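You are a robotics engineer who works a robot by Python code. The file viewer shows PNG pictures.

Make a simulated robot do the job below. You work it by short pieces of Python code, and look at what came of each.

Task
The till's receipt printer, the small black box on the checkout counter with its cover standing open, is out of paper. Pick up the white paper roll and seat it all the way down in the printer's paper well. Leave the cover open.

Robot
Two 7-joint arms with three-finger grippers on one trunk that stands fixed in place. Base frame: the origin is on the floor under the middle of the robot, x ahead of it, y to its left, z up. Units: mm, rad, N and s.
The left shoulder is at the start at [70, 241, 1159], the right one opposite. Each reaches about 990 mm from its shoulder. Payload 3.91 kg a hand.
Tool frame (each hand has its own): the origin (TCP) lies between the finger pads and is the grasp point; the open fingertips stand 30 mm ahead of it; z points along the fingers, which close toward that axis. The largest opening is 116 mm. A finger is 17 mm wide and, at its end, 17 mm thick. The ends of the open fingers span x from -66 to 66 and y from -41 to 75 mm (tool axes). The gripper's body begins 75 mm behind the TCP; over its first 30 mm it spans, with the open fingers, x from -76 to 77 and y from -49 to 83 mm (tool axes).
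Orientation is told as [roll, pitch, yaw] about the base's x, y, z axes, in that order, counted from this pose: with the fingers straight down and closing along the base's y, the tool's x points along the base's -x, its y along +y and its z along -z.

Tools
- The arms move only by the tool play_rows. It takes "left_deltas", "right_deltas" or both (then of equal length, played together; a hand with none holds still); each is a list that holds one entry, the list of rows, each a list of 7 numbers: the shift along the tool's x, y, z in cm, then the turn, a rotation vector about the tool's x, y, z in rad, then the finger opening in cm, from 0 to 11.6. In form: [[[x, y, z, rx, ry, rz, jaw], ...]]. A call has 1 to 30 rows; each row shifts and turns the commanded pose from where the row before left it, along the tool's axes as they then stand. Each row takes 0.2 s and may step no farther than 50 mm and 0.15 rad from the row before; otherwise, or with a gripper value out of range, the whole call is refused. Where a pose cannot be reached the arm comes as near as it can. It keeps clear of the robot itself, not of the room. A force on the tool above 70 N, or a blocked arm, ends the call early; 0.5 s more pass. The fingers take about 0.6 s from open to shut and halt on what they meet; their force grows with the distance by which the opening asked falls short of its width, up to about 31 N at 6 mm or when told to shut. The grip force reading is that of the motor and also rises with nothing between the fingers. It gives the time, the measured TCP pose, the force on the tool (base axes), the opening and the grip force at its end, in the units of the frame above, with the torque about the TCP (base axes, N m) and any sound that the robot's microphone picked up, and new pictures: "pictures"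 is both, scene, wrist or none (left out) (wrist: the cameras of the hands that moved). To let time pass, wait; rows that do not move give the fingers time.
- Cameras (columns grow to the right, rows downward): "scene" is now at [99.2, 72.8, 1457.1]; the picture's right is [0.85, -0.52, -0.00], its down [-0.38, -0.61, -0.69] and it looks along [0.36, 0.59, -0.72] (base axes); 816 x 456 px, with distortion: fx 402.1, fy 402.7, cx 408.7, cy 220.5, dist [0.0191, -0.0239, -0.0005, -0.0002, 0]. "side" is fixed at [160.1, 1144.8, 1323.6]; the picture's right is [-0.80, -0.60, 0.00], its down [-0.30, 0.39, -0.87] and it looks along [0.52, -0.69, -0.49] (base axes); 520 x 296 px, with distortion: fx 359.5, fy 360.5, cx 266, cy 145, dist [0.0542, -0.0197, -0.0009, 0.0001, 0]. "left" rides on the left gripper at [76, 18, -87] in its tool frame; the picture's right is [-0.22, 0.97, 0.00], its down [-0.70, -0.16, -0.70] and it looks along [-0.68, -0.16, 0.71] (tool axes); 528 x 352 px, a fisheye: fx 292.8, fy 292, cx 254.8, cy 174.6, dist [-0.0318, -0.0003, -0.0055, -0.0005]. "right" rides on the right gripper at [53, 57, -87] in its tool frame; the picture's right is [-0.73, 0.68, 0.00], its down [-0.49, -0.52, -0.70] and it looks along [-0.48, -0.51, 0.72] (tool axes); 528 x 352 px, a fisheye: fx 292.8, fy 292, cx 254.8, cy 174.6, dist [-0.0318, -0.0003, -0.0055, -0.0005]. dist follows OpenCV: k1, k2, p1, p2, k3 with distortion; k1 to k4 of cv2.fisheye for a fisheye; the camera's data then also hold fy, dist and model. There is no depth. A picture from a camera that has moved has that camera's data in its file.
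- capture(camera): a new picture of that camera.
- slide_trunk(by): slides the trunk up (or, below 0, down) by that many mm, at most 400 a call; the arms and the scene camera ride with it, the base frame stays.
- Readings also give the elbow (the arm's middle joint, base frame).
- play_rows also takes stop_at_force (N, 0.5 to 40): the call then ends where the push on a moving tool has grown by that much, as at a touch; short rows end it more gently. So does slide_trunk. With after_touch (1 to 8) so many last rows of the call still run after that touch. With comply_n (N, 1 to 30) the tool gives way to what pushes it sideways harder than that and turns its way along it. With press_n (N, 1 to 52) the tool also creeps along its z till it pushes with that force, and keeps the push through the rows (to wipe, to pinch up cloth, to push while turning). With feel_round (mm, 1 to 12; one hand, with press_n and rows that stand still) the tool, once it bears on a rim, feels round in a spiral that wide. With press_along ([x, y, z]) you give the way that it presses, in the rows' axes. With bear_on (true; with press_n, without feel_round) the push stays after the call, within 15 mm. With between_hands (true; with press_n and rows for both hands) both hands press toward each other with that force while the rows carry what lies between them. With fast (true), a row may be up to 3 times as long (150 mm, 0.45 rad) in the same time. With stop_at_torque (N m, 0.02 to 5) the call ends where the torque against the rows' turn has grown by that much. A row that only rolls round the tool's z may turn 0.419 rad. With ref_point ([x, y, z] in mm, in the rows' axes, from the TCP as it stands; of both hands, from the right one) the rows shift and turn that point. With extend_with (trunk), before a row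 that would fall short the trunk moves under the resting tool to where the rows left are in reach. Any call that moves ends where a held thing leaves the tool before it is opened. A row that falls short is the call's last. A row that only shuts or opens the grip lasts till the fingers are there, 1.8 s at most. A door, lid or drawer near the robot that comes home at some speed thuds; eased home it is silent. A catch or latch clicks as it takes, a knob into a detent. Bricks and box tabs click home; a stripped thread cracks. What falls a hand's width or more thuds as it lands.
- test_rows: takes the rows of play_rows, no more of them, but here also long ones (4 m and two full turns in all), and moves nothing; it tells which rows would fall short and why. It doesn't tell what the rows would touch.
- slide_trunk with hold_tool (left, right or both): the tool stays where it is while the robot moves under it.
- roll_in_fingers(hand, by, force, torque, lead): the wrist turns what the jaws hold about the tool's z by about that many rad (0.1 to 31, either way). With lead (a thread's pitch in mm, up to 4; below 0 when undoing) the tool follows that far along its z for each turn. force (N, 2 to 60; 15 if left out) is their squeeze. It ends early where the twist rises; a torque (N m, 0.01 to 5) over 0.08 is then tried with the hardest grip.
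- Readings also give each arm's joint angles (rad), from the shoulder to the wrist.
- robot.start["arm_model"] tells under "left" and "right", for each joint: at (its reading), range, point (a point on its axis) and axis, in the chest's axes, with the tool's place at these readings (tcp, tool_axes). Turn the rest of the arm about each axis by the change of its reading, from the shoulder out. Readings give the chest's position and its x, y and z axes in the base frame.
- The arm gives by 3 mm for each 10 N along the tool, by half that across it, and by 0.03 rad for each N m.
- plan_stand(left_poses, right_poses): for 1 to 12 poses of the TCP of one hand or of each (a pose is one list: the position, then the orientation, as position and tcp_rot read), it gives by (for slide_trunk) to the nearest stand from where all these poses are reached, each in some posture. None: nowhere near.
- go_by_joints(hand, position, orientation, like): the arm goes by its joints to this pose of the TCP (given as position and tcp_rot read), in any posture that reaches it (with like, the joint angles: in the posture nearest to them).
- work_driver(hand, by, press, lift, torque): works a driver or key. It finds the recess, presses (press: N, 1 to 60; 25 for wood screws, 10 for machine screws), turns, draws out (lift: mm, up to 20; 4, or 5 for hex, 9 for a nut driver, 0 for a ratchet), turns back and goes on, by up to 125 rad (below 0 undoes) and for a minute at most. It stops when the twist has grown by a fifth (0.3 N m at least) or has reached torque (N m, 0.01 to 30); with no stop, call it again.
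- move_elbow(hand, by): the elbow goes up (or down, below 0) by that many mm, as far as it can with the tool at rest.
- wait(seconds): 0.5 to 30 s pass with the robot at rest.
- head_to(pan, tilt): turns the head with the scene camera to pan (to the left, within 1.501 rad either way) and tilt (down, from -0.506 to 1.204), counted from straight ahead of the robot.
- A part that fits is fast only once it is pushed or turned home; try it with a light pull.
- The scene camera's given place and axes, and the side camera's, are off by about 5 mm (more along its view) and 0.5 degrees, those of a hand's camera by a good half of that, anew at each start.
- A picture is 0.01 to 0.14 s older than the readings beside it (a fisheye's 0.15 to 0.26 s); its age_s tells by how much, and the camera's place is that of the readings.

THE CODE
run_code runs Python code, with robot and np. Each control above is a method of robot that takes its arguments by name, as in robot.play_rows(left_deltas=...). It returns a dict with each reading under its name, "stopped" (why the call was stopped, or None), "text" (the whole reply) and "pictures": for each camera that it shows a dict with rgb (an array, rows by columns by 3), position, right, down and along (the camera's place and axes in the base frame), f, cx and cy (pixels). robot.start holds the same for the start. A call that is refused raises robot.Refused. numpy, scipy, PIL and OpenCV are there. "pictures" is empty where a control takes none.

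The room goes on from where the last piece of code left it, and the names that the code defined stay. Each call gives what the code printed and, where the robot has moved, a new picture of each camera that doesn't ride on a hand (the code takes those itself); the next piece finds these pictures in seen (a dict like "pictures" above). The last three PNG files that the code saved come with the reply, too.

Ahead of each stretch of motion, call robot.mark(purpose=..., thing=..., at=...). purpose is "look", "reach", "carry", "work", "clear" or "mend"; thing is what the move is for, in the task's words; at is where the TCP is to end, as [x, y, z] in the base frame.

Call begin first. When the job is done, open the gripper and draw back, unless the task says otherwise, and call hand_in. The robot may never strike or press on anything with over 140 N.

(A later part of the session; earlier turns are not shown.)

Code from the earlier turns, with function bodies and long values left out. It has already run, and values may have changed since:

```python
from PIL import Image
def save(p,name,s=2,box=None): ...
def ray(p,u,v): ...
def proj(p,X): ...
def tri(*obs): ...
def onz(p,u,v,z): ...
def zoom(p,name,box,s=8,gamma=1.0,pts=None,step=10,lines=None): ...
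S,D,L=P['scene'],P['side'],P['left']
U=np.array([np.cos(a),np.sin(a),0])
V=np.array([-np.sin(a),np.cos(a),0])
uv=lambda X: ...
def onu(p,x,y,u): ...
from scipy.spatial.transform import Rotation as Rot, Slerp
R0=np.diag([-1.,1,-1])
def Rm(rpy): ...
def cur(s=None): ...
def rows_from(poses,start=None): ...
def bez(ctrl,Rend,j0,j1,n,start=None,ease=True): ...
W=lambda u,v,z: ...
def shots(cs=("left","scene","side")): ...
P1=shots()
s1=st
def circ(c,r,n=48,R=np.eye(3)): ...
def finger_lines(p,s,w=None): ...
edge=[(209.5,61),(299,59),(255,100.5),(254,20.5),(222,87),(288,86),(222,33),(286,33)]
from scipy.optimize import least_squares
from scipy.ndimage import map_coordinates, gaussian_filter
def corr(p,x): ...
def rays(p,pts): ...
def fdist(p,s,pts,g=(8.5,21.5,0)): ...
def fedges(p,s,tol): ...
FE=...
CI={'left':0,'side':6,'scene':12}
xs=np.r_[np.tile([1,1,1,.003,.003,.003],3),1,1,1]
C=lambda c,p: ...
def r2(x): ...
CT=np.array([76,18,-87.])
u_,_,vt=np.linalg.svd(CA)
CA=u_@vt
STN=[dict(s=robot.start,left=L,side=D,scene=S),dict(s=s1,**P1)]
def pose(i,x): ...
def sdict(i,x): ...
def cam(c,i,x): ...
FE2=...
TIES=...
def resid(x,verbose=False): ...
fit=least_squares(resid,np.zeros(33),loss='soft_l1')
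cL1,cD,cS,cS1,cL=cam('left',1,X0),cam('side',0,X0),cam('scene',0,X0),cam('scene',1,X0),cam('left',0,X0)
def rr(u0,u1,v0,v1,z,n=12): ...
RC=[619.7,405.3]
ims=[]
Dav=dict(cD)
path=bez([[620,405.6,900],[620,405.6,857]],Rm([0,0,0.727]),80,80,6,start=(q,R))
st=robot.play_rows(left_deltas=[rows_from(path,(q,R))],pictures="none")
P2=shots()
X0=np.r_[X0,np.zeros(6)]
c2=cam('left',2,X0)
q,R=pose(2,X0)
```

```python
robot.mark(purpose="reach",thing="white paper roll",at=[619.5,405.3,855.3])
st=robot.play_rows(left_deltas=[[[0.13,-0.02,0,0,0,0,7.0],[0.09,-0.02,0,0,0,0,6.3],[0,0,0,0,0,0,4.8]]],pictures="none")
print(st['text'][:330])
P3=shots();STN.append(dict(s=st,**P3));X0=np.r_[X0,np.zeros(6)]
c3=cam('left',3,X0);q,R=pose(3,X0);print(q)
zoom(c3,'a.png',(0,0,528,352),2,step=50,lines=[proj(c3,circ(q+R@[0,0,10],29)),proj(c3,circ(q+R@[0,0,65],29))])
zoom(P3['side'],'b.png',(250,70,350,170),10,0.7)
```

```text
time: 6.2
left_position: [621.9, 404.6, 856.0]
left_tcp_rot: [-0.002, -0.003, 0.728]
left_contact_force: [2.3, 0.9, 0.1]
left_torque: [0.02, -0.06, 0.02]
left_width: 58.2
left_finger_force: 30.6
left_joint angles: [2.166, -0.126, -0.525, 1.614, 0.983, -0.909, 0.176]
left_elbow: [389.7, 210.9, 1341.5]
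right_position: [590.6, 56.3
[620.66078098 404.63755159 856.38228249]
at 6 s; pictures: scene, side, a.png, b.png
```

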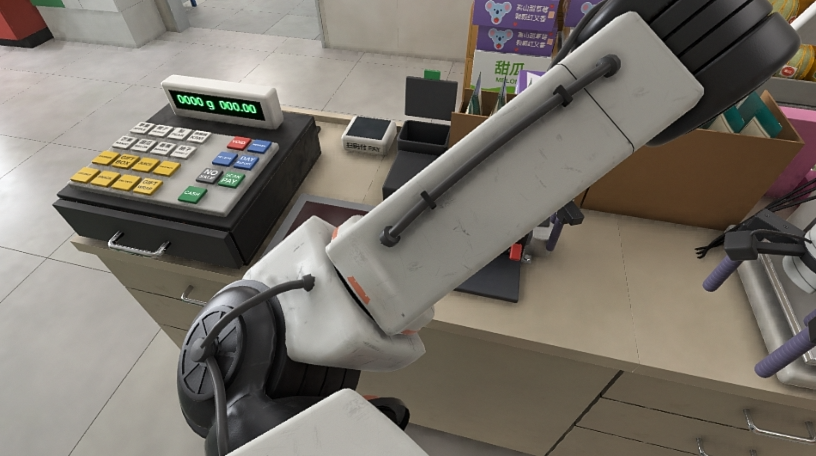

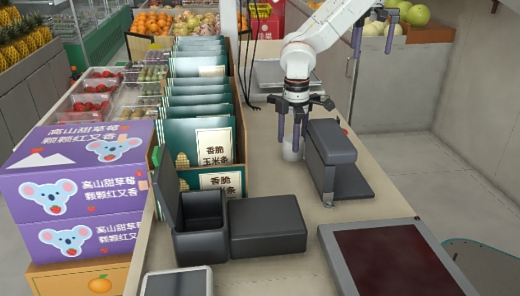

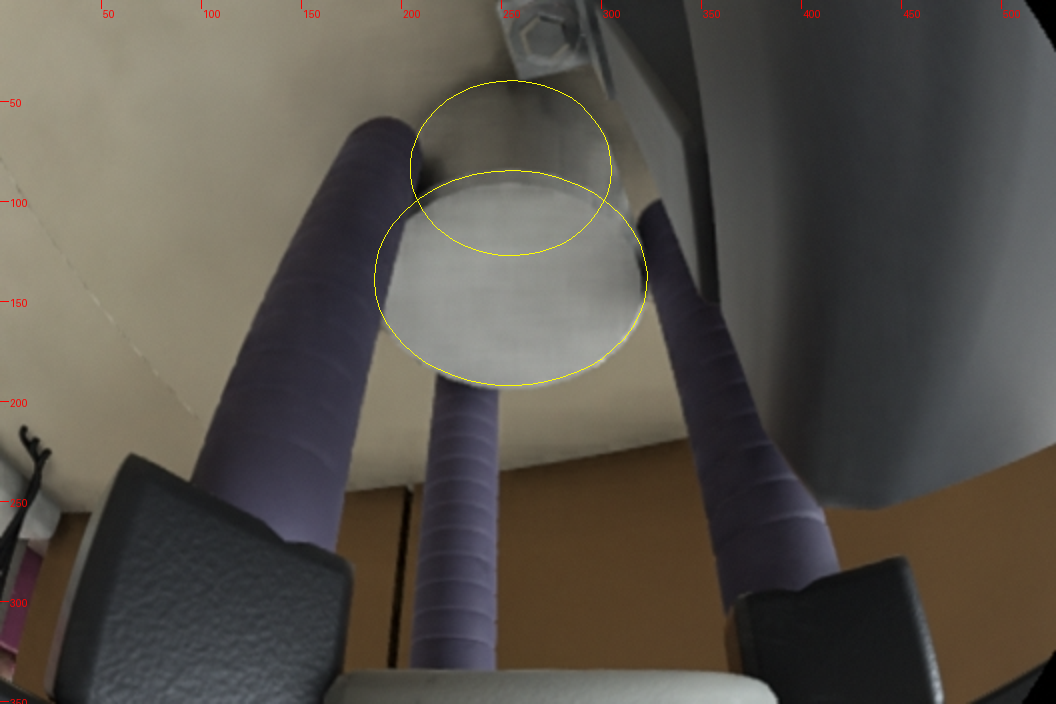

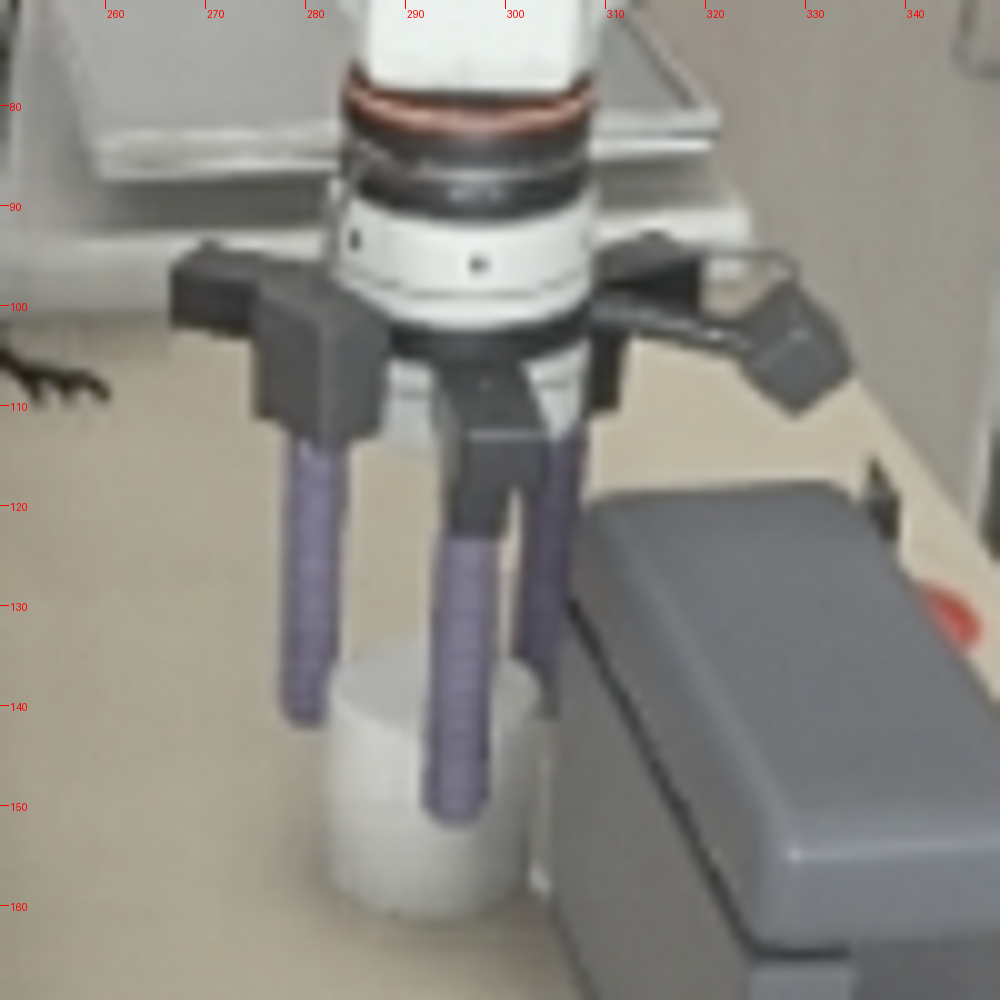

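```python
import itertools
def box_edges(c,A,h,n=9):
    out=[]
    for k in range(3):
        o=[i for i in range(3) if i!=k]
        for s0,s1_ in itertools.product((-1,1),(-1,1)):
            p=np.zeros((n,3));p[:,k]=np.linspace(-h[k],h[k],n);p[:,o[0]]=s0*h[o[0]];p[:,o[1]]=s1_*h[o[1]];out.append(c+p@A.T)
    return out
Rz=lambda d:Rot.from_euler('z',d,degrees=True).as_matrix()
def rbox(ang,r0,r1,w,z0,z1,n=9):
    A=Rz(ang);return box_edges(A@[(r0+r1)/2,0,(z0+z1)/2],A,[(r1-r0)/2,w,(z1-z0)/2],n)
def hand(w):
    m={}
    m['rail']=sum([rbox(a,20,83,9.5,-100,-79,22) for a in (90,-30,210)],[])
    m['block']=sum([rbox(a,w/2+2,w/2+25,8.5,-80,-57) for a in (90,-30,210)],[])
    m['body']=[circ([0,0,z],r) for z,r in ((-75,30),(-100,39),(-115,39),(-130,39),(-170,36))]
    m['sidebox']=rbox(150,38,58,18,-130,-85)
    m['cam']=box_edges(CT-CA[:,2]*13,CA,[16,13,13])
    m['roll']=[circ([0,0,z],29.3) for z in (10,25,40,55,65)]
    m['finger']=[circ(Rz(a)@[w/2+8.5,0,z],r,16) for a in (90,-30,210) for z,r in [(z,8.5) for z in np.linspace(-57,21.5,22)]+[(26,7.2),(29,4)]]
    return m
H=hand(58.2);q,R=pose(3,X0);cD3=cam('side',3,X0)
zoom(cD3,'b.png',(250,70,350,170),10,0.7,lines=[proj(cD3,q+e@R.T) for k in ('rail','sidebox','cam','body') for e in H[k]])
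q0,R_0=pose(0,X0)
zoom(cD,'a.png',(300,0,430,130),8,0.7,lines=[proj(cD,q0+e@R_0.T) for k in ('rail','sidebox','cam','body') for e in H[k]])
UVZ=np.stack([U,V,[0,0,1.]],1)
def sdbox(P,lo,hi):
    lo,hi=np.array(lo,float),np.array(hi,float);d=abs(P-(lo+hi)/2)-(hi-lo)/2
    return np.linalg.norm(np.maximum(d,0),axis=1)+np.minimum(d.max(1),0)
E=dict(u0=-189,u1=-74,v0=928,v1=1012,zr=876,cv0=1010,cz0=891,cv1=1027,cz1=986,cu0=-193,cu1=-65,bu=-59)
def env(Pw):
    P=Pw@UVZ;e=E;o={}
    o['front']=sdbox(P,[e['u0']-5,e['v0']-6,790],[e['u1']+5,e['v0'],e['zr']])
    o['back']=sdbox(P,[e['u0']-5,e['v1'],790],[e['u1']+5,e['v1']+30,e['zr']])
    o['left']=sdbox(P,[e['u0']-30,e['v0'],790],[e['u0'],e['v1'],e['zr']])
    o['right']=sdbox(P,[e['u1'],e['v0'],790],[e['u1']+30,e['v1'],e['zr']])
    d=np.array([e['cv1']-e['cv0'],e['cz1']-e['cz0']],float);l=np.linalg.norm(d);d/=l
    Q=np.c_[P[:,0],(P[:,1]-e['cv0'])*d[1]-(P[:,2]-e['cz0'])*d[0],(P[:,1]-e['cv0'])*d[0]+(P[:,2]-e['cz0'])*d[1]]
    o['cover']=sdbox(Q,[e['cu0'],0,0],[e['cu1'],60,l])
    o['carton']=np.minimum(sdbox(P,[e['bu'],868,790],[600,1075,1000]),sdbox(P,[-45,878,790],[600,1070,1055]))
    o['uv']=sdbox(P,[-50,565,790],[128,697,920])
    return o
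def clear(q,R,w=62,verbose=False,HP={}):
    if w not in HP:HP[w]={k:np.concatenate(v) for k,v in hand(w).items()}
    res={}
    for k,Pt in HP[w].items():
        for n,d in env(q+Pt@R.T).items():res[k,n]=d.min()
    if verbose:print([(k,round(float(v),1)) for k,v in sorted(res.items(),key=lambda t:t[1])[:9]])
    return res
def Rtilt(yaw,tl,tf): # tl: top of the hand toward -u, tf: top toward the front (-v); degrees
    return Rot.from_rotvec(np.radians(tf)*U).as_matrix()@Rot.from_rotvec(-np.radians(tl)*V).as_matrix()@Rm([0,0,np.radians(yaw)])
def place(x,tl,zf=802):
    R=Rtilt(x[2],tl,x[3]);t=np.arccos(min(1,-R[2,2]));return W(x[0],x[1],zf+65*np.cos(t)+29*np.sin(t)),R
from scipy.optimize import minimize
for y0 in (126,16):
  for tl in (0,6,10,14,18):
    def cost(x):
        v=np.array(list(clear(*place(x,tl)).values()));return np.log(np.exp(-2*v).sum())/2
    f=minimize(cost,[-140,978,y0,1],method='Nelder-Mead',options=dict(maxfev=220,initial_simplex=np.array([-140,978,y0,1])+np.vstack([np.zeros(4),np.diag([3,2,5,2])])))
    print(tl,f.x.round(1),uv(-place(f.x,tl)[1][:,2]*100));clear(*place(f.x,tl),verbose=True)
```

```text
0 [-155.7  960.2  106.    21.7] [ -0.  -36.9  92.9]
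[(('finger', 'front'), -2.5), (('roll', 'back'), 0.6), (('finger', 'back'), 3.7), (('roll', 'left'), 4.1), (('finger', 'left'), 5.1), (('roll', 'front'), 8.7), (('cam', 'carton'), 8.8), (('finger', 'cover'), 10.2), (('rail', 'carton'), 13.7)]
6 [-150.8  975.3  123.6    3.9] [-10.5  -6.7  99.2]
[(('finger', 'front'), -0.1), (('finger', 'back'), 0.0), (('finger', 'left'), 0.3), (('cam', 'carton'), 0.4), (('block', 'cover'), 0.5), (('finger', 'cover'), 1.3), (('roll', 'back'), 3.2), (('rail', 'cover'), 4.3), (('roll', 'left'), 10.2)]
10 [-146.8  977.   129.1    2.5] [-17.4  -4.3  98.4]
[(('finger', 'front'), 1.3), (('finger', 'left'), 1.3), (('cam', 'carton'), 1.6), (('finger', 'back'), 1.6), (('finger', 'cover'), 1.8), (('block', 'cover'), 2.1), (('roll', 'back'), 2.9), (('rail', 'cover'), 7.1), (('body', 'cover'), 12.4)]
14 [-142.5  978.   132.9    2. ] [-24.2  -3.4  97. ]
[(('finger', 'front'), 2.0), (('roll', 'back'), 2.5), (('finger', 'cover'), 2.7), (('rail', 'cover'), 2.9), (('finger', 'back'), 3.0), (('finger', 'left'), 3.2), (('block', 'cover'), 3.2), (('cam', 'carton'), 4.3), (('body', 'cover'), 10.6)]
18 [-140.4  978.1  133.1    1.8] [-30.9  -3.   95.1]
[(('finger', 'front'), 2.1), (('roll', 'back'), 2.7), (('finger', 'cover'), 2.8), (('finger', 'back'), 3.0), (('rail', 'cover'), 3.0), (('block', 'cover'), 3.4), (('finger', 'left'), 4.2), (('body', 'cover'), 9.8), (('cam', 'carton'), 10.6)]
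0 [-142.4  975.7   16.     6.9] [  0.  -12.1  99.3]
[(('finger', 'front'), -0.9), (('roll', 'back'), -0.6), (('sidebox', 'cover'), -0.4), (('finger', 'left'), 4.1), (('finger', 'back'), 5.7), (('rail', 'cover'), 5.7), (('rail', 'carton'), 6.8), (('finger', 'cover'), 8.4), (('block', 'cover'), 13.0)]
6 [-135.6  975.7   17.8    7. ] [-10.5 -12.1  98.7]
[(('finger', 'front'), -0.9), (('roll', 'back'), -0.6), (('sidebox', 'cover'), -0.4), (('finger', 'back'), 5.0), (('rail', 'cover'), 5.7), (('finger', 'cover'), 7.2), (('finger', 'left'), 9.6), (('rail', 'carton'), 9.7), (('block', 'cover'), 13.0)]
10 [-144.5  975.6   16.6    7.3] [-17.4 -12.5  97.7]
[(('finger', 'front'), -1.0), (('roll', 'back'), -0.8), (('sidebox', 'cover'), -0.6), (('finger', 'left'), 0.9), (('finger', 'back'), 5.3), (('finger', 'cover'), 8.0), (('rail', 'cover'), 9.1), (('block', 'cover'), 12.9), (('roll', 'left'), 17.3)]
14 [-142.3  975.4   20.3    7.1] [-24.2 -12.1  96.3]
[(('finger', 'front'), -0.8), (('roll', 'back'), -0.3), (('sidebox', 'cover'), -0.2), (('finger', 'left'), 1.0), (('finger', 'back'), 4.6), (('rail', 'cover'), 6.0), (('finger', 'cover'), 6.2), (('block', 'cover'), 13.4), (('roll', 'front'), 19.5)]
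18 [-140.2  968.7   28.6    7.1] [-30.9 -11.7  94.4]
[(('finger', 'front'), -2.8), (('finger', 'left'), -0.0), (('sidebox', 'cover'), 4.0), (('rail', 'cover'), 4.3), (('roll', 'back'), 6.6), (('finger', 'back'), 7.0), (('finger', 'cover'), 8.0), (('roll', 'front'), 12.8), (('block', 'cover'), 14.5)]
at 6 s; pictures: b.png, a.png
```

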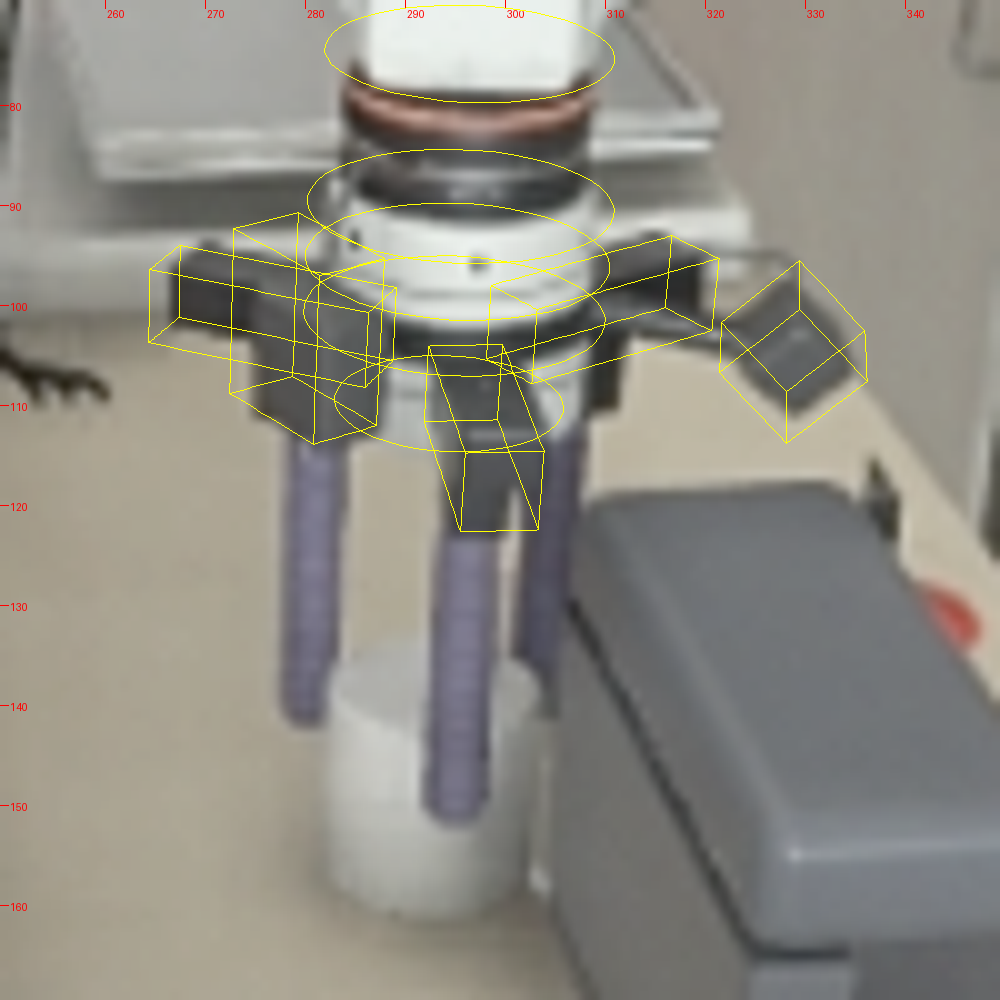

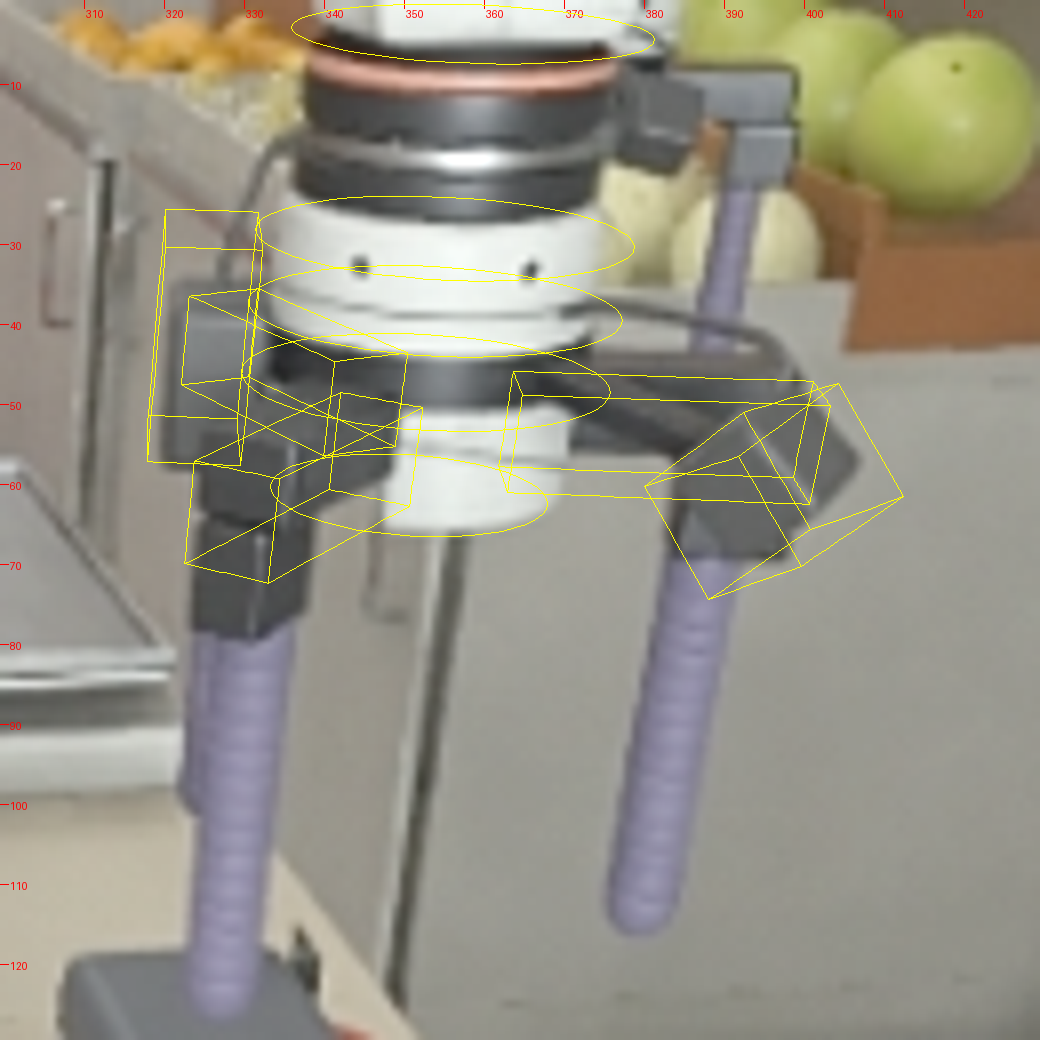

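```python
def hand(w):
    m={}
    m['rail']=sum([rbox(a,20,79,9,-103,-84,22) for a in (90,-30,210)],[])
    m['block']=sum([rbox(a,w/2+2,w/2+24,8,-84,-60) for a in (90,-30,210)],[])
    m['body']=[circ([0,0,z],r) for z,r in ((-75,30),(-100,36),(-115,36),(-130,36),(-170,34))]
    m['sidebox']=rbox(150,36,55.5,14,-121,-84)
    m['cam']=box_edges(CT-CA[:,2]*13,CA,[14,12,12])
    m['roll']=[circ([0,0,z],29.3) for z in (10,25,40,55,65)]
    m['finger']=[circ(Rz(a)@[w/2+8.4,0,z],r,16) for a in (90,-30,210) for z,r in [(z,8.4) for z in np.linspace(-57,21.5,22)]+[(26,7.2),(29,4)]]
    return m
clear.__defaults__[-1].clear()
H=hand(58.2)
q,R=pose(3,X0)
zoom(cD3,'b.png',(250,70,350,170),10,0.7,lines=[proj(cD3,q+e@R.T) for k in ('rail','sidebox','cam') for e in H[k]])
zoom(cS,'a.png',(380,40,500,180),8,0.7,lines=[proj(cS,q0+e@R_0.T) for k in ('rail','block') for e in hand(116)[k]])
for y0,tls in ((128,(0,5,8,11,14)),(16,(0,5))):
  for tl in tls:
    def cost(x):
        v=np.array(list(clear(*place(x,tl)).values()));return np.log(np.exp(-2*v).sum())/2
    x0=np.array([-142,977,y0,3])
    f=minimize(cost,x0,method='Nelder-Mead',options=dict(maxfev=220,initial_simplex=x0+np.vstack([np.zeros(4),np.diag([3,1,4,1])])))
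    print(tl,f.x.round(1));clear(*place(f.x,tl),verbose=True)
```

```text
0 [-154.7  973.5  117.6    4.2]
[(('finger', 'front'), -0.8), (('finger', 'back'), -0.6), (('cam', 'carton'), -0.3), (('finger', 'left'), -0.3), (('rail', 'cover'), -0.0), (('finger', 'cover'), 0.4), (('block', 'cover'), 1.9), (('roll', 'back'), 4.6), (('roll', 'left'), 5.0)]
5 [-150.5  975.2  123.     3. ]
[(('finger', 'front'), 0.1), (('finger', 'back'), 0.4), (('finger', 'left'), 0.7), (('cam', 'carton'), 0.7), (('finger', 'cover'), 0.9), (('block', 'cover'), 1.1), (('rail', 'cover'), 3.5), (('roll', 'back'), 4.2), (('roll', 'left'), 10.2)]
8 [-147.8  976.4  127.6    2. ]
[(('finger', 'front'), 1.1), (('finger', 'left'), 1.2), (('cam', 'carton'), 1.3), (('finger', 'cover'), 1.5), (('block', 'cover'), 1.6), (('finger', 'back'), 1.8), (('roll', 'back'), 4.0), (('rail', 'cover'), 6.7), (('roll', 'left'), 13.6)]
11 [-144.4  977.7  131.3    1.7]
[(('finger', 'front'), 2.1), (('finger', 'left'), 2.3), (('cam', 'carton'), 2.3), (('finger', 'cover'), 2.4), (('finger', 'back'), 2.7), (('roll', 'back'), 3.1), (('block', 'cover'), 3.3), (('rail', 'cover'), 6.9), (('body', 'cover'), 13.3)]
14 [-141.1  978.2  134.     1.4]
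[(('finger', 'front'), 2.5), (('roll', 'back'), 3.0), (('finger', 'cover'), 3.0), (('rail', 'cover'), 3.3), (('finger', 'back'), 3.8), (('finger', 'left'), 4.1), (('block', 'cover'), 4.1), (('cam', 'carton'), 4.4), (('body', 'cover'), 12.1)]
0 [-139.7  976.    16.     6.2]
[(('finger', 'front'), -0.4), (('roll', 'back'), -0.1), (('sidebox', 'cover'), 0.1), (('finger', 'back'), 5.8), (('finger', 'left'), 7.0), (('rail', 'carton'), 7.8), (('rail', 'cover'), 8.0), (('finger', 'cover'), 8.2), (('block', 'cover'), 13.6)]
5 [-138.4  975.4    6.5    6.7]
[(('finger', 'front'), -0.4), (('roll', 'back'), -0.1), (('sidebox', 'cover'), 0.1), (('finger', 'back'), 0.6), (('finger', 'cover'), 3.4), (('rail', 'cover'), 4.1), (('block', 'cover'), 7.5), (('rail', 'carton'), 9.9), (('finger', 'left'), 11.5)]
at 6 s; pictures: b.png, a.png
```

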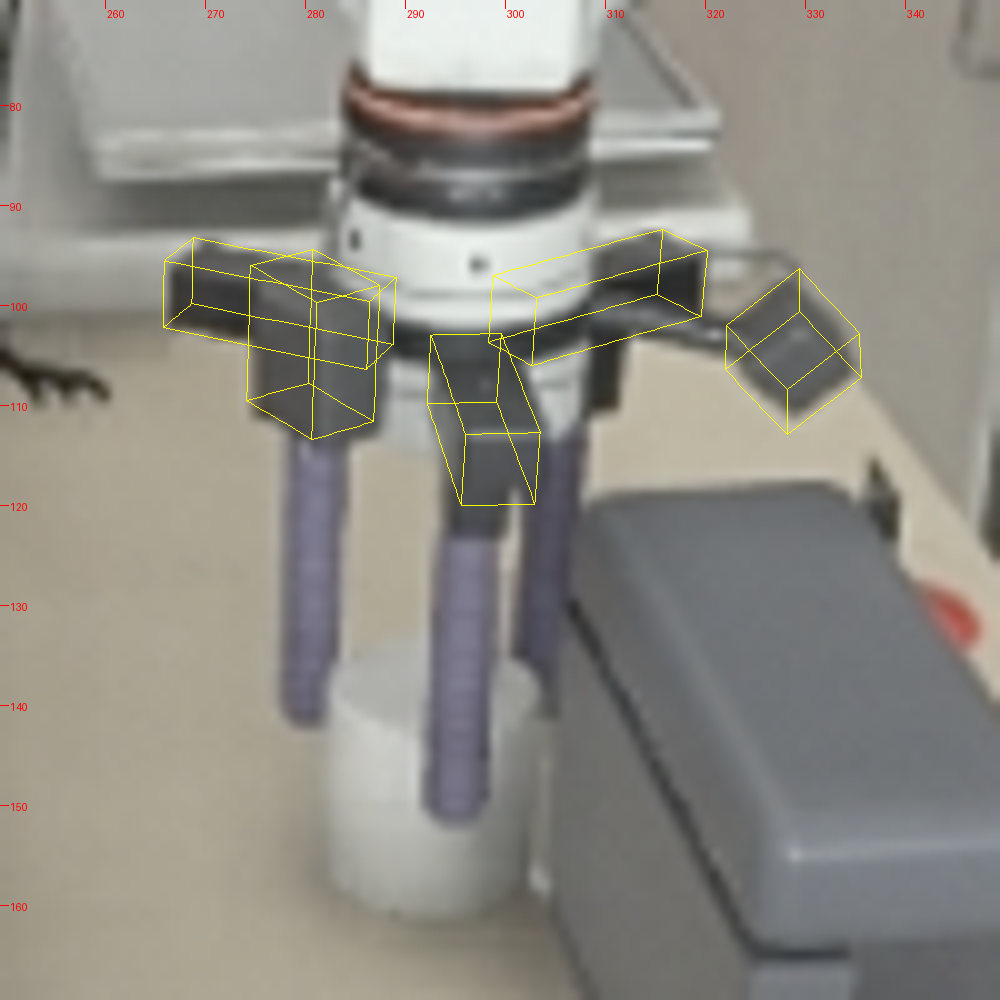

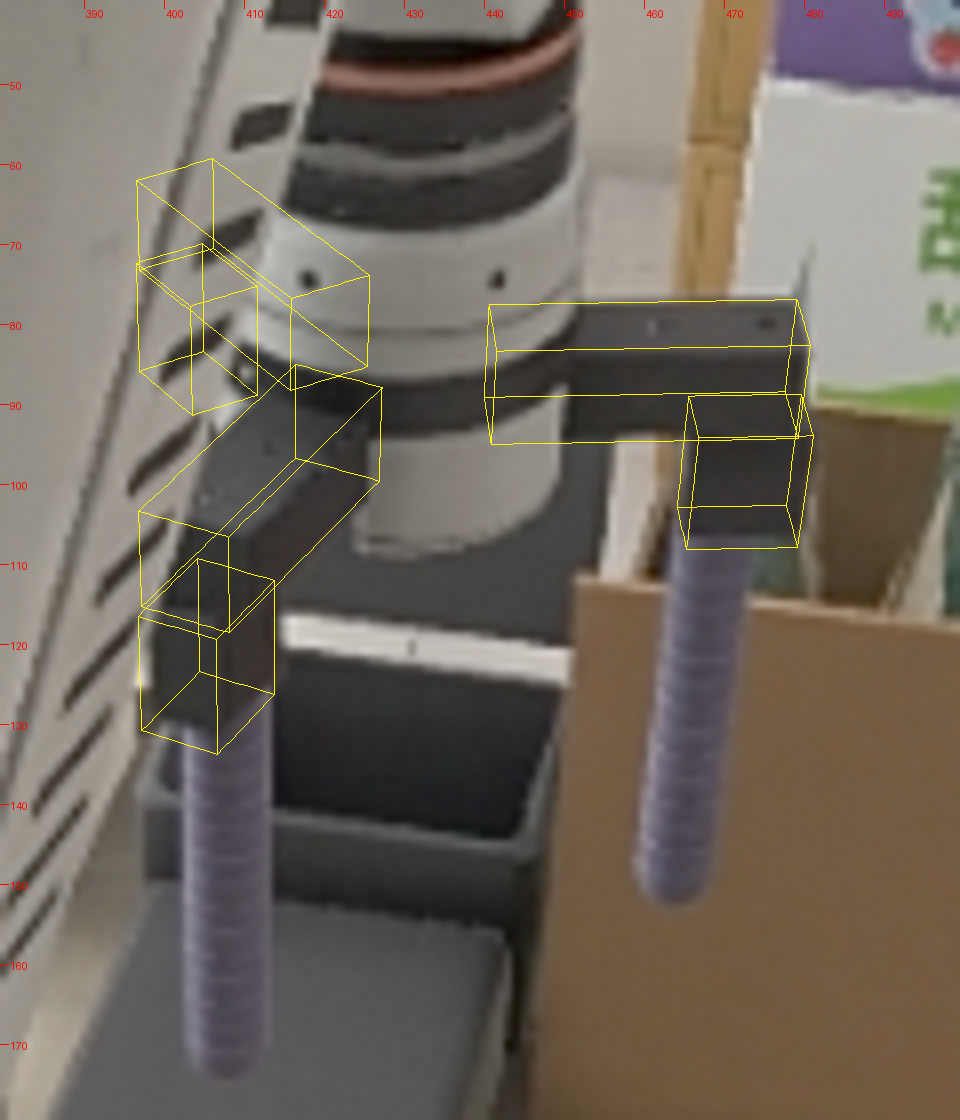

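```python
Rf=Rtilt(132,12,1.5);qf,_=place([-143,978,132,1.5],12);print(qf)
q,R=pose(3,X0)
qh=W(-168,945,990)
path=bez([W(170,735,1010),W(150,790,1010),W(-150,740,1010),W(-180,800,1010),qh],Rf,48,48,26,start=(q,R))
sl=Slerp([0,1],Rot.from_matrix([R,Rf]))
def sm(t):t=np.clip(t,0,1);return 0.3*t+0.7*(3*t*t-2*t**3)
path=[(p,sl(min(1,sm((i+1-5)/19))).as_matrix(),j) for i,(p,_,j) in enumerate(path)]
rows=rows_from(path,(q,R))
for (p,Q,j),r in zip(path,rows):
    c=clear(p,Q,58);k=min(c,key=c.get);print(uv(p),round(np.linalg.norm(r[:3])*10),round(np.linalg.norm(r[3:6]),3),k,round(c[k],1))
print(robot.test_rows(left_deltas=[rows_from(path+[(qf-Rf[:,2]*80,Rf,48),(qf,Rf,48)],(q,R))])['text'])
```

```text
[576.51029486 802.85047171 871.632797  ]
[165.6 723.  865.3] 9 0.0 ('roll', 'uv') 16.6
[165.8 724.4 877.2] 12 0.0 ('roll', 'uv') 17.6
[165.6 726.4 891.6] 15 0.0 ('roll', 'uv') 18.5
[164.5 729.3 908.4] 17 0.0 ('roll', 'uv') 19.5
[161.5 733.3 927. ] 19 0.0 ('roll', 'uv') 20.1
[154.5 738.5 946.3] 21 0.034 ('roll', 'uv') 20.1
[141.6 744.4 964.1] 23 0.05 ('roll', 'uv') 20.0
[122.5 750.  978.1] 24 0.065 ('roll', 'uv') 23.2
[ 99.4 754.9 988.1] 26 0.078 ('roll', 'uv') 27.9
[ 74.1 759.1 994.9] 27 0.088 ('roll', 'uv') 33.2
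[ 47.4 762.9 999.6] 27 0.097 ('roll', 'uv') 38.3
[  20.1  766.8 1002.8] 28 0.104 ('rail', 'carton') 41.5
[  -7.6  771.  1005. ] 28 0.109 ('rail', 'carton') 39.8
[ -35.2  776.1 1006.3] 28 0.112 ('rail', 'carton') 38.0
[ -62.3  782.4 1006.9] 28 0.112 ('finger', 'carton') 42.3
[ -88.3  790.7 1006.9] 27 0.112 ('finger', 'carton') 49.7
[-112.6  801.5 1006.3] 27 0.109 ('roll', 'carton') 51.4
[-133.8  815.8 1005.2] 26 0.104 ('finger', 'carton') 53.3
[-150.2  833.6 1003.5] 24 0.097 ('finger', 'carton') 50.6
[-161.   853.7 1001.3] 23 0.088 ('finger', 'carton') 54.2
[-166.7  874.   999. ] 21 0.078 ('finger', 'carton') 60.4
[-169.1  892.9  996.8] 19 0.065 ('roll', 'front') 53.7
[-169.7  909.9  994.7] 17 0.05 ('roll', 'front') 49.6
[-169.3  924.3  992.8] 15 0.034 ('roll', 'front') 47.1
[-168.7  936.1  991.2] 12 0.0 ('roll', 'front') 45.6
[-168.  945.  990.] 9 0.0 ('roll', 'cover') 39.9
every row is in reach
at 6 s; pictures: scene, side
```

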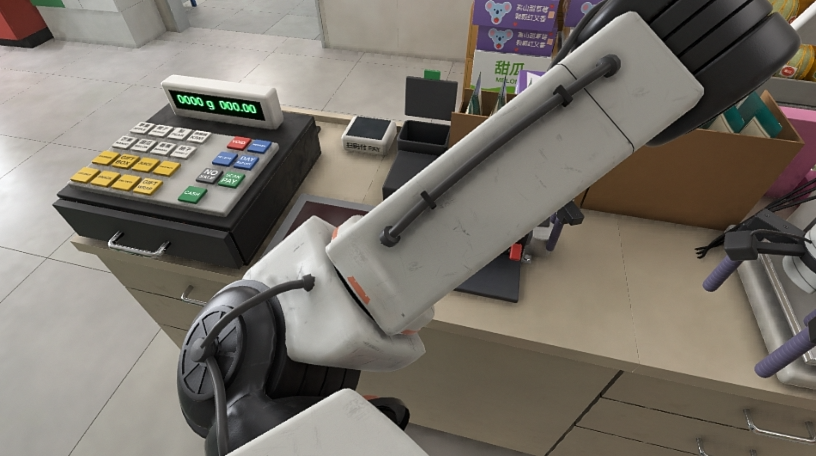

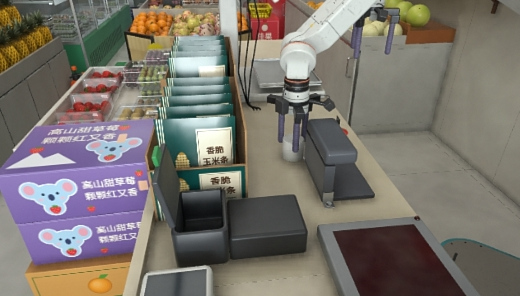

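```python
robot.mark(purpose="carry",thing="white paper roll",at=[float(v) for v in qf.round(1)])
st=robot.play_rows(left_deltas=[rows],pictures="none")
print(st['stopped'],st['text'][:330])
P4=shots();STN.append(dict(s=st,**P4));X0=np.r_[X0,np.zeros(6)]
def model_lines(p,q=None,R=None,w=58.2,parts=('roll',)):
    e=E;Ls=[rr(e['u0'],e['u1'],e['v0'],e['v1'],e['zr']),rr(e['u0'],e['u1'],e['v0'],e['v1'],802)]
    c=[W(e['cu0'],e['cv0'],e['cz0']),W(e['cu1'],e['cv0'],e['cz0']),W(e['cu1'],e['cv1'],e['cz1']),W(e['cu0'],e['cv1'],e['cz1'])]
    Ls.append(np.concatenate([np.linspace(c[i],c[(i+1)%4],12) for i in range(4)]))
    if q is not None:
        h=hand(w);h['roll']=[h['roll'][0],h['roll'][-1]]
        Ls+=[q+x@R.T for k in parts for x in h[k]]
    return [proj(p,l) for l in Ls]
c4=cam('left',4,X0);q,R=pose(4,X0);print(uv(q),np.degrees(Rot.from_matrix(R@Rf.T).as_rotvec()))
zoom(c4,'a.png',(0,0,528,352),3,0.5,step=50,lines=model_lines(c4,q,R))
d4=cam('side',4,X0)
zoom(d4,'b.png',(130,60,290,250),6,0.7,lines=model_lines(d4,q,R))
```

```text
stopped in row 7 (left hand): the held thing left the tool; the commanded pose is now the measured one time: 8.1
left_position: [621.1, 424.4, 951.2]
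left_tcp_rot: [-0.001, -0.002, 0.776]
left_contact_force: [-0.9, 0.3, -0.5]
left_torque: [0.02, -0.05, -0.01]
left_width: 47.8
left_finger_force: 0.0
left_joint angles: [2.306, -0.133, -0.595, 1.599, 0.951, -1.103, 0.314]
left_elbow: [360.9, 211.0, 1387.1]
right_position: [590.9, 56
[151.5 737.8 951.3] [ 13.2917976    2.09646507 -87.0147485 ]
at 8 s; pictures: scene, side, a.png, b.png
```

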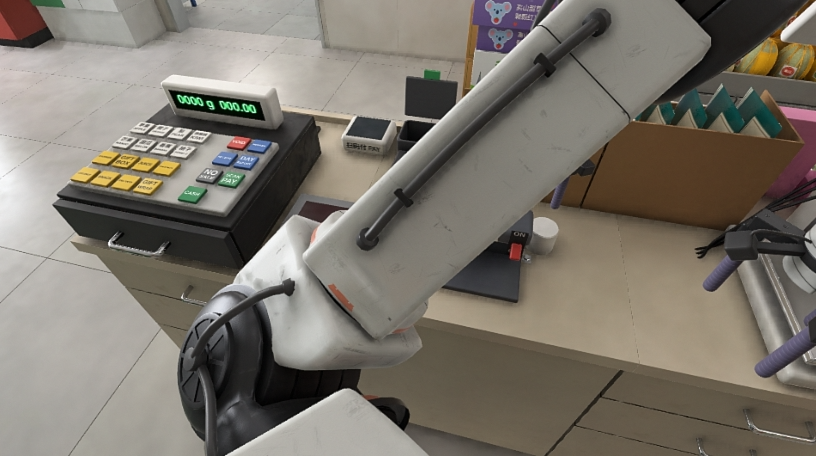

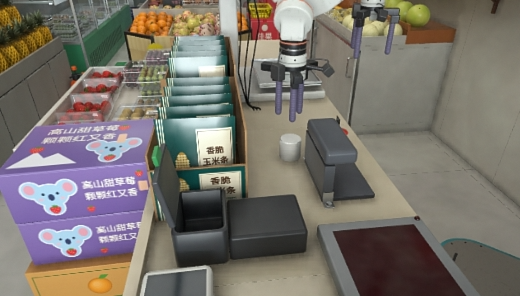

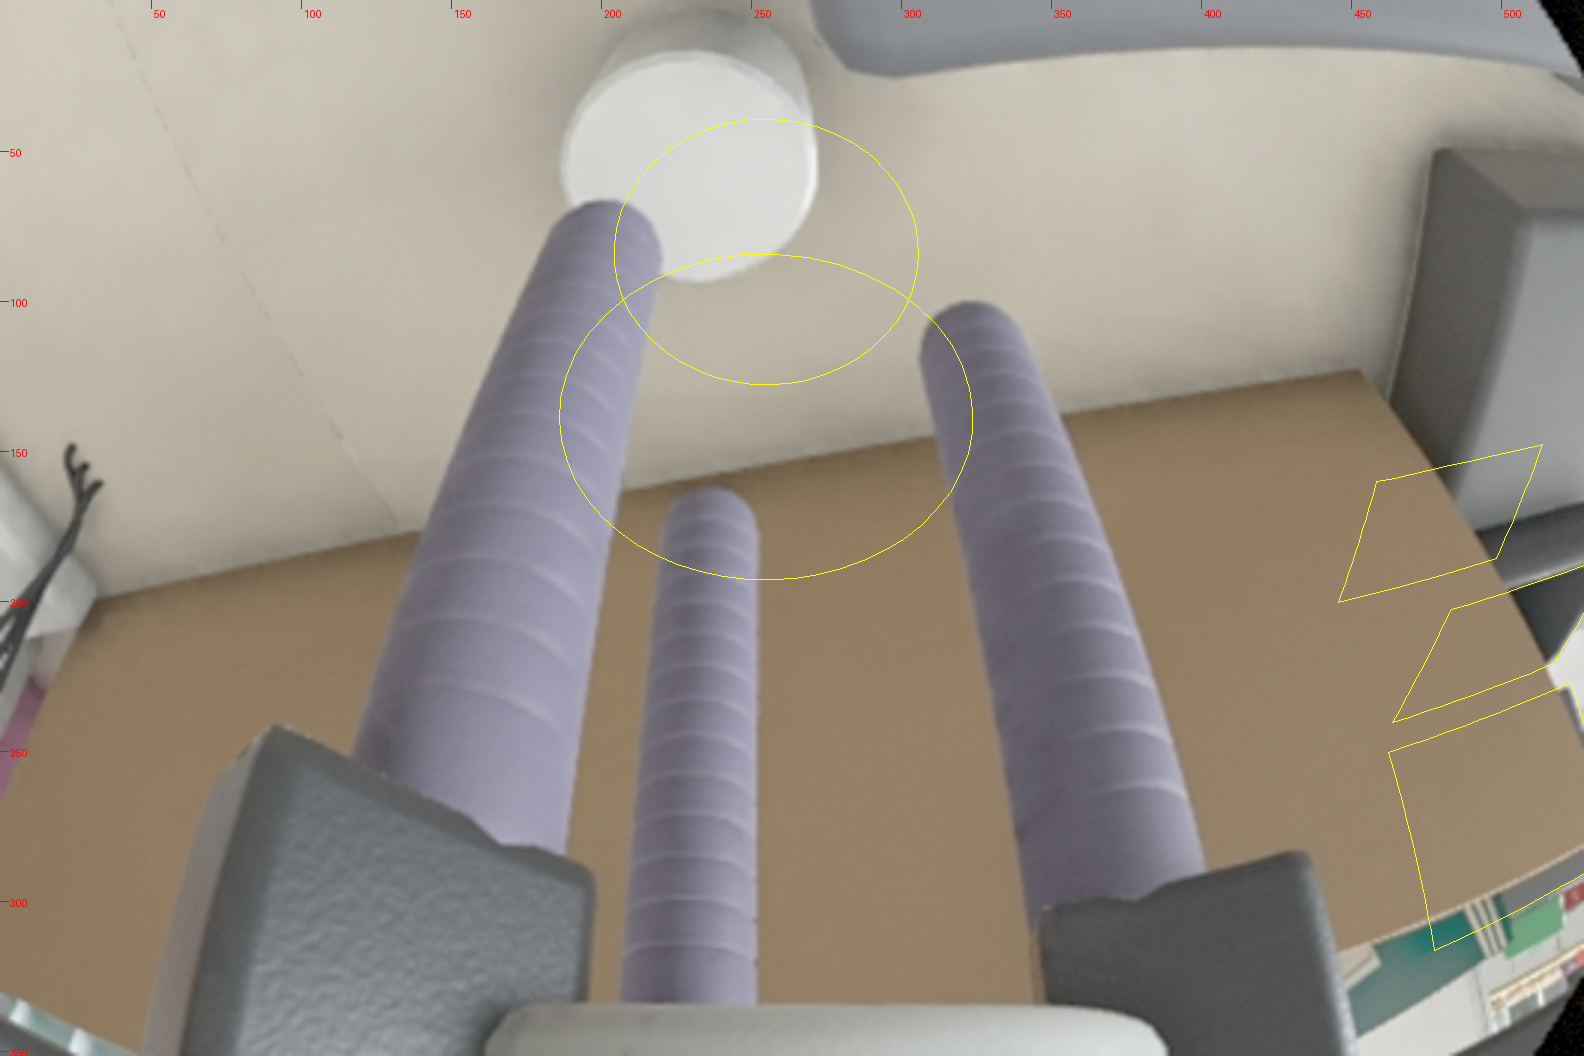

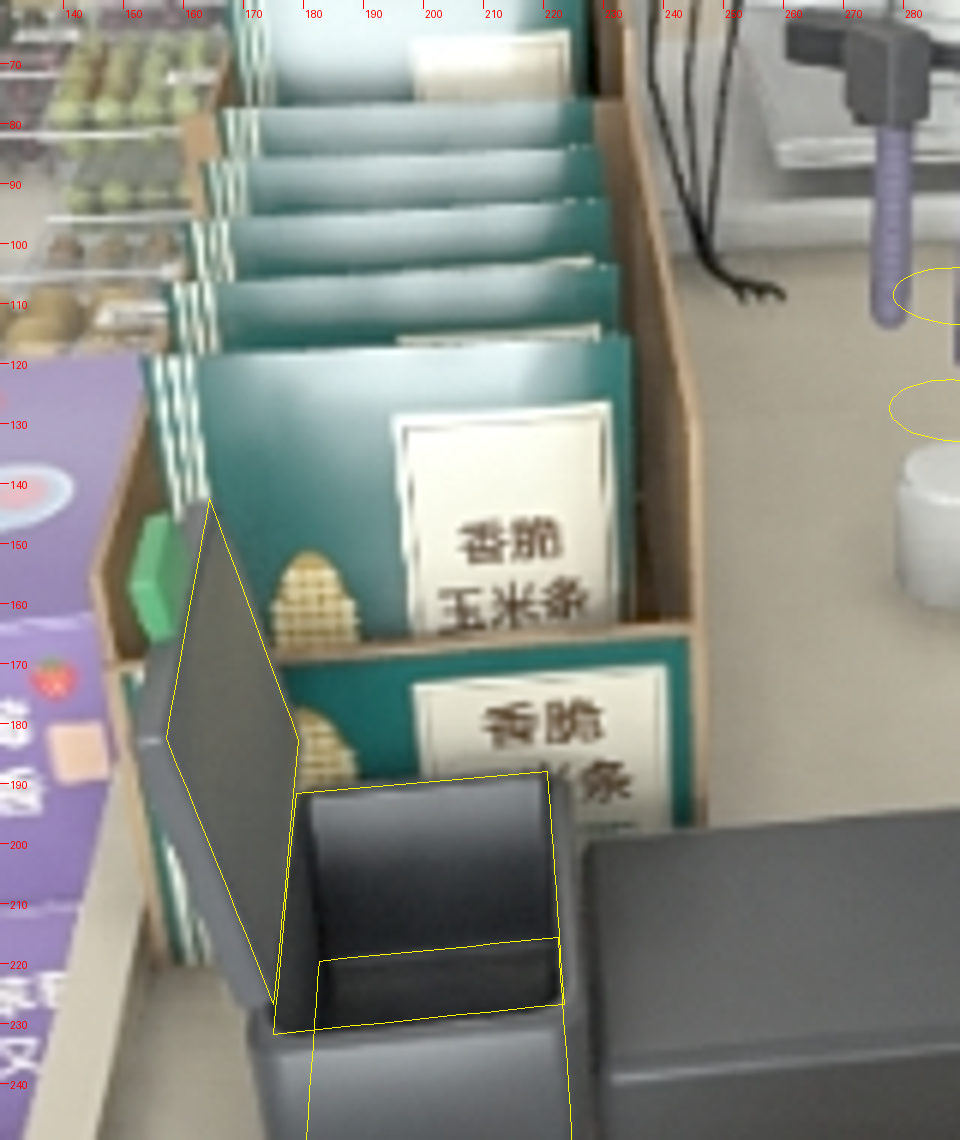

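```python
print(st['text'][-260:])
def circ_edges(p,c,r,win=7,n=72,thr=2.5):
    g=gaussian_filter(p['rgb'][...,2].astype(float),0.7);pts=proj(p,circ(c,r,n));c0=proj(p,c)[0];out=[]
    for t in pts[:-1]:
        d=(t-c0)/np.linalg.norm(t-c0);s=np.arange(-win,win,.2)
        v=map_coordinates(g,[t[1]+s*d[1],t[0]+s*d[0]],order=1);gr=-np.gradient(v,.2);i=gr.argmax()
        if gr[i]>thr:out.append(t+s[i]*d)
    return np.array(out)
ED={1:circ_edges(cam('left',1,X0),[619.7,405.3,847],29.5,4),2:circ_edges(cam('left',2,X0),[619.4,405.5,845.3],28.8,4)}
cc=onz(c4,229.5,55,847);ED[4]=circ_edges(c4,cc,29.5,4)
ims=[]
for i,pts in ED.items():
    p=cam('left',i,X0)
    for z in (836,840,844,848):
        X=np.array([onz(p,*e,z) for e in pts])
        f=least_squares(lambda c:np.hypot(X[:,0]-c[0],X[:,1]-c[1])-c[2],[626,407,28],loss='cauchy',f_scale=.4);print(i,z,f.x.round(2))
    m=pts.mean(0).astype(int);zoom(p,'t.png',(m[0]-80,max(m[1]-100,0),m[0]+80,max(m[1]-100,0)+170),3,pts=pts,step=20);ims.append(np.array(Image.open('t.png')))
Image.fromarray(np.hstack(ims)).save('t.png')
zoom(P3['left'],'a.png',(150,20,360,230),5,0.7)
```

```text
[-696.0, 144.0]
chest position: [5.1, 0.8, 1158.9]
chest axes: [[1.0, 0.0, -0.0047], [0.0, 1.0, -0.001], [0.0047, 0.001, 1.0]]
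head pan, tilt: [1.018, 0.803]
stopped in row 7 (left hand): the held thing left the tool; the commanded pose is now the measured one
1 836 [623.58 407.12  31.51]
1 840 [622.14 406.35  30.86]
1 844 [620.71 405.58  30.22]
1 848 [619.27 404.82  29.55]
2 836 [625.89 408.49  31.29]
2 840 [623.14 407.05  30.1 ]
2 844 [620.41 405.59  28.92]
2 848 [617.68 404.13  27.73]
4 836 [631.46 409.59  31.  ]
4 840 [629.93 409.09  30.39]
4 844 [628.42 408.6   29.76]
4 848 [626.89 408.13  29.14]
at 8 s; pictures: t.png, a.png
```

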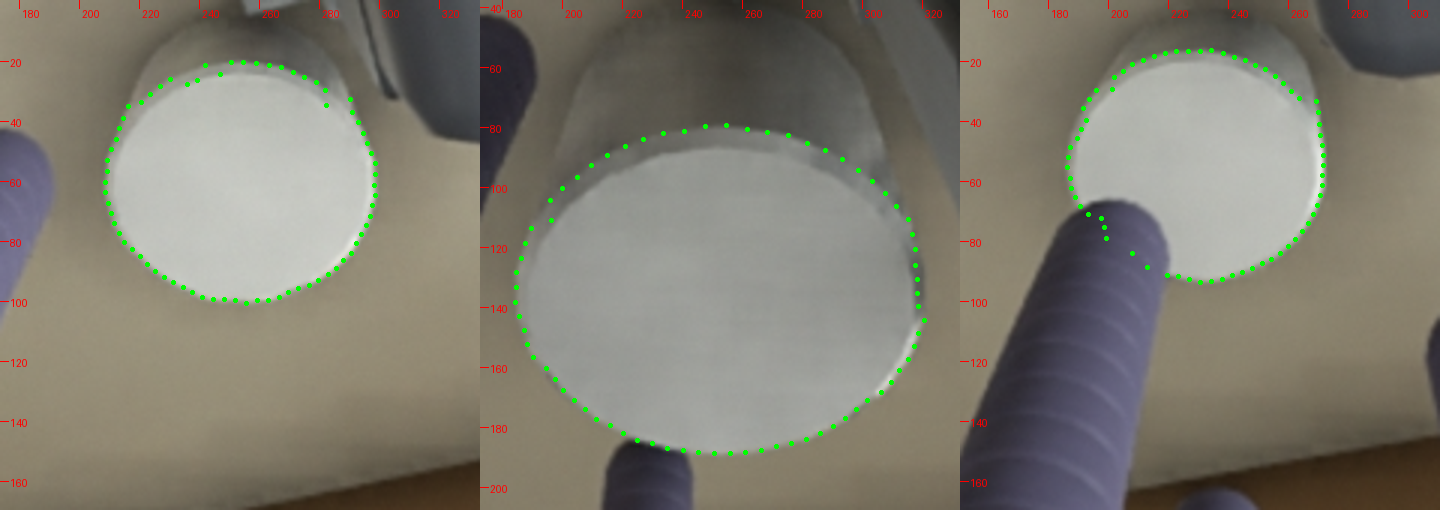

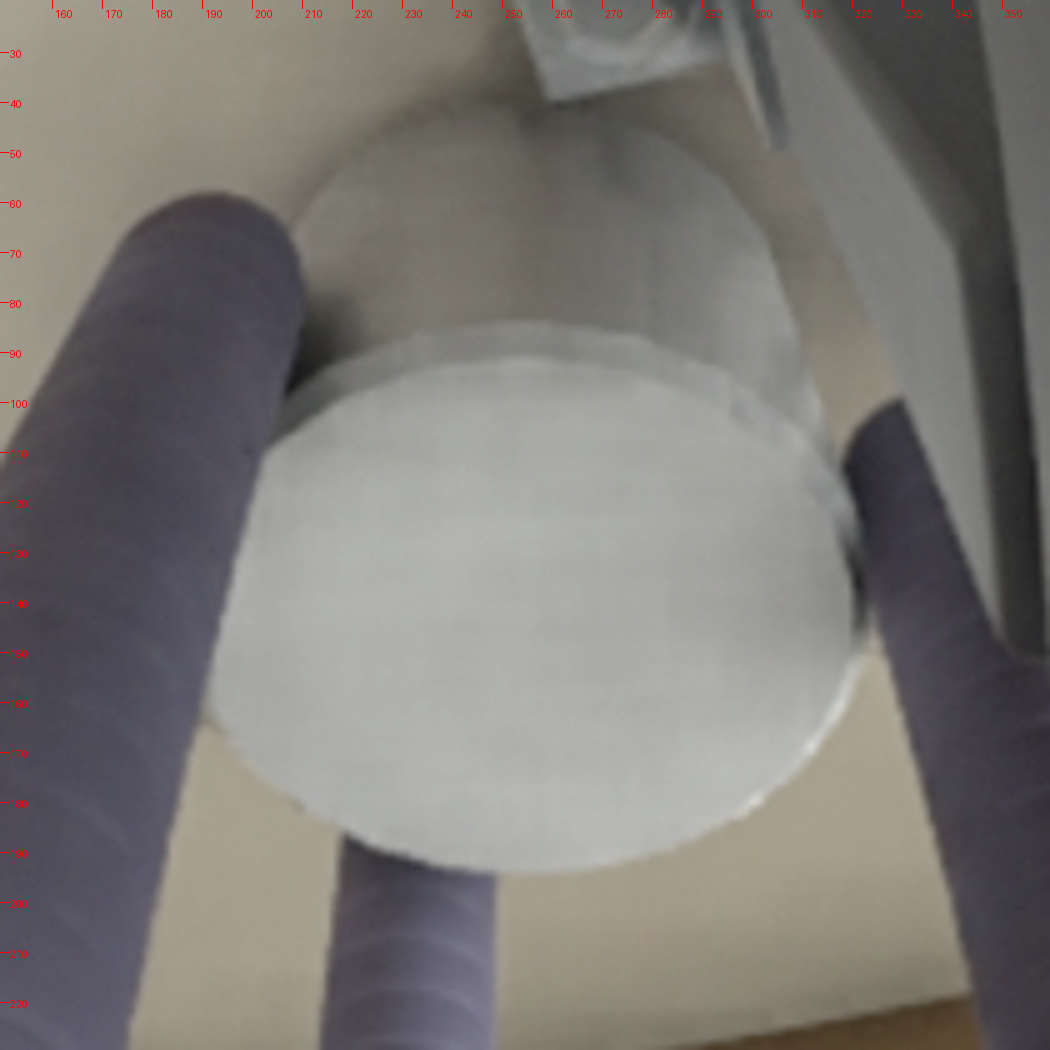

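```python
q,R=pose(4,X0)
tgt=np.array([629.3,408.9,837.5])
path=bez([[629.3,408.9,935],[629.3,408.9,900],tgt],Rm([0,0,np.radians(56)]),78,78,8,start=(q,R))
for p,Q,j in path[-3:]:
    c={k:v for k,v in clear(p,Q,78).items() if k[0]!='roll'};k=min(c,key=c.get);print(k,round(c[k],1));assert c[k]>10
robot.mark(purpose="mend",thing="white paper roll",at=[float(v) for v in tgt])
st=robot.play_rows(left_deltas=[rows_from(path,(q,R))],pictures="none")
print(st['stopped'],st['text'][:300])
def station():
    global X0
    STN.append(dict(s=st,**shots()));X0=np.r_[X0,np.zeros(6)];return len(STN)-1
i=station();c=cam('left',i,X0);q,R=pose(i,X0);print(i,q)
zoom(c,'a.png',(0,0,528,352),2,0.7,step=50,lines=[proj(c,circ(q+R@[0,0,-3],30)),proj(c,circ(q+R@[0,0,48],30))])
zoom(STN[i]['side'],'b.png',(250,70,350,170),10,0.7)
```

```text
('block', 'uv') 17.8
('rail', 'uv') 16.2
('rail', 'uv') 11.8
None time: 10.0
left_position: [629.1, 407.6, 838.0]
left_tcp_rot: [0.001, 0.0, 0.978]
left_contact_force: [0.3, -0.1, 0.5]
left_torque: [-0.03, 0.03, -0.02]
left_width: 78.1
left_finger_force: 0.0
left_joint angles: [2.1, -0.126, -0.548, 1.557, 1.026, -0.932, 0.424]
left_elbow: [401.2, 211.6, 1322.5]
ri
5 [628.95828536 408.71266663 837.54102175]
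at 10 s; pictures: scene, side, a.png, b.png
```

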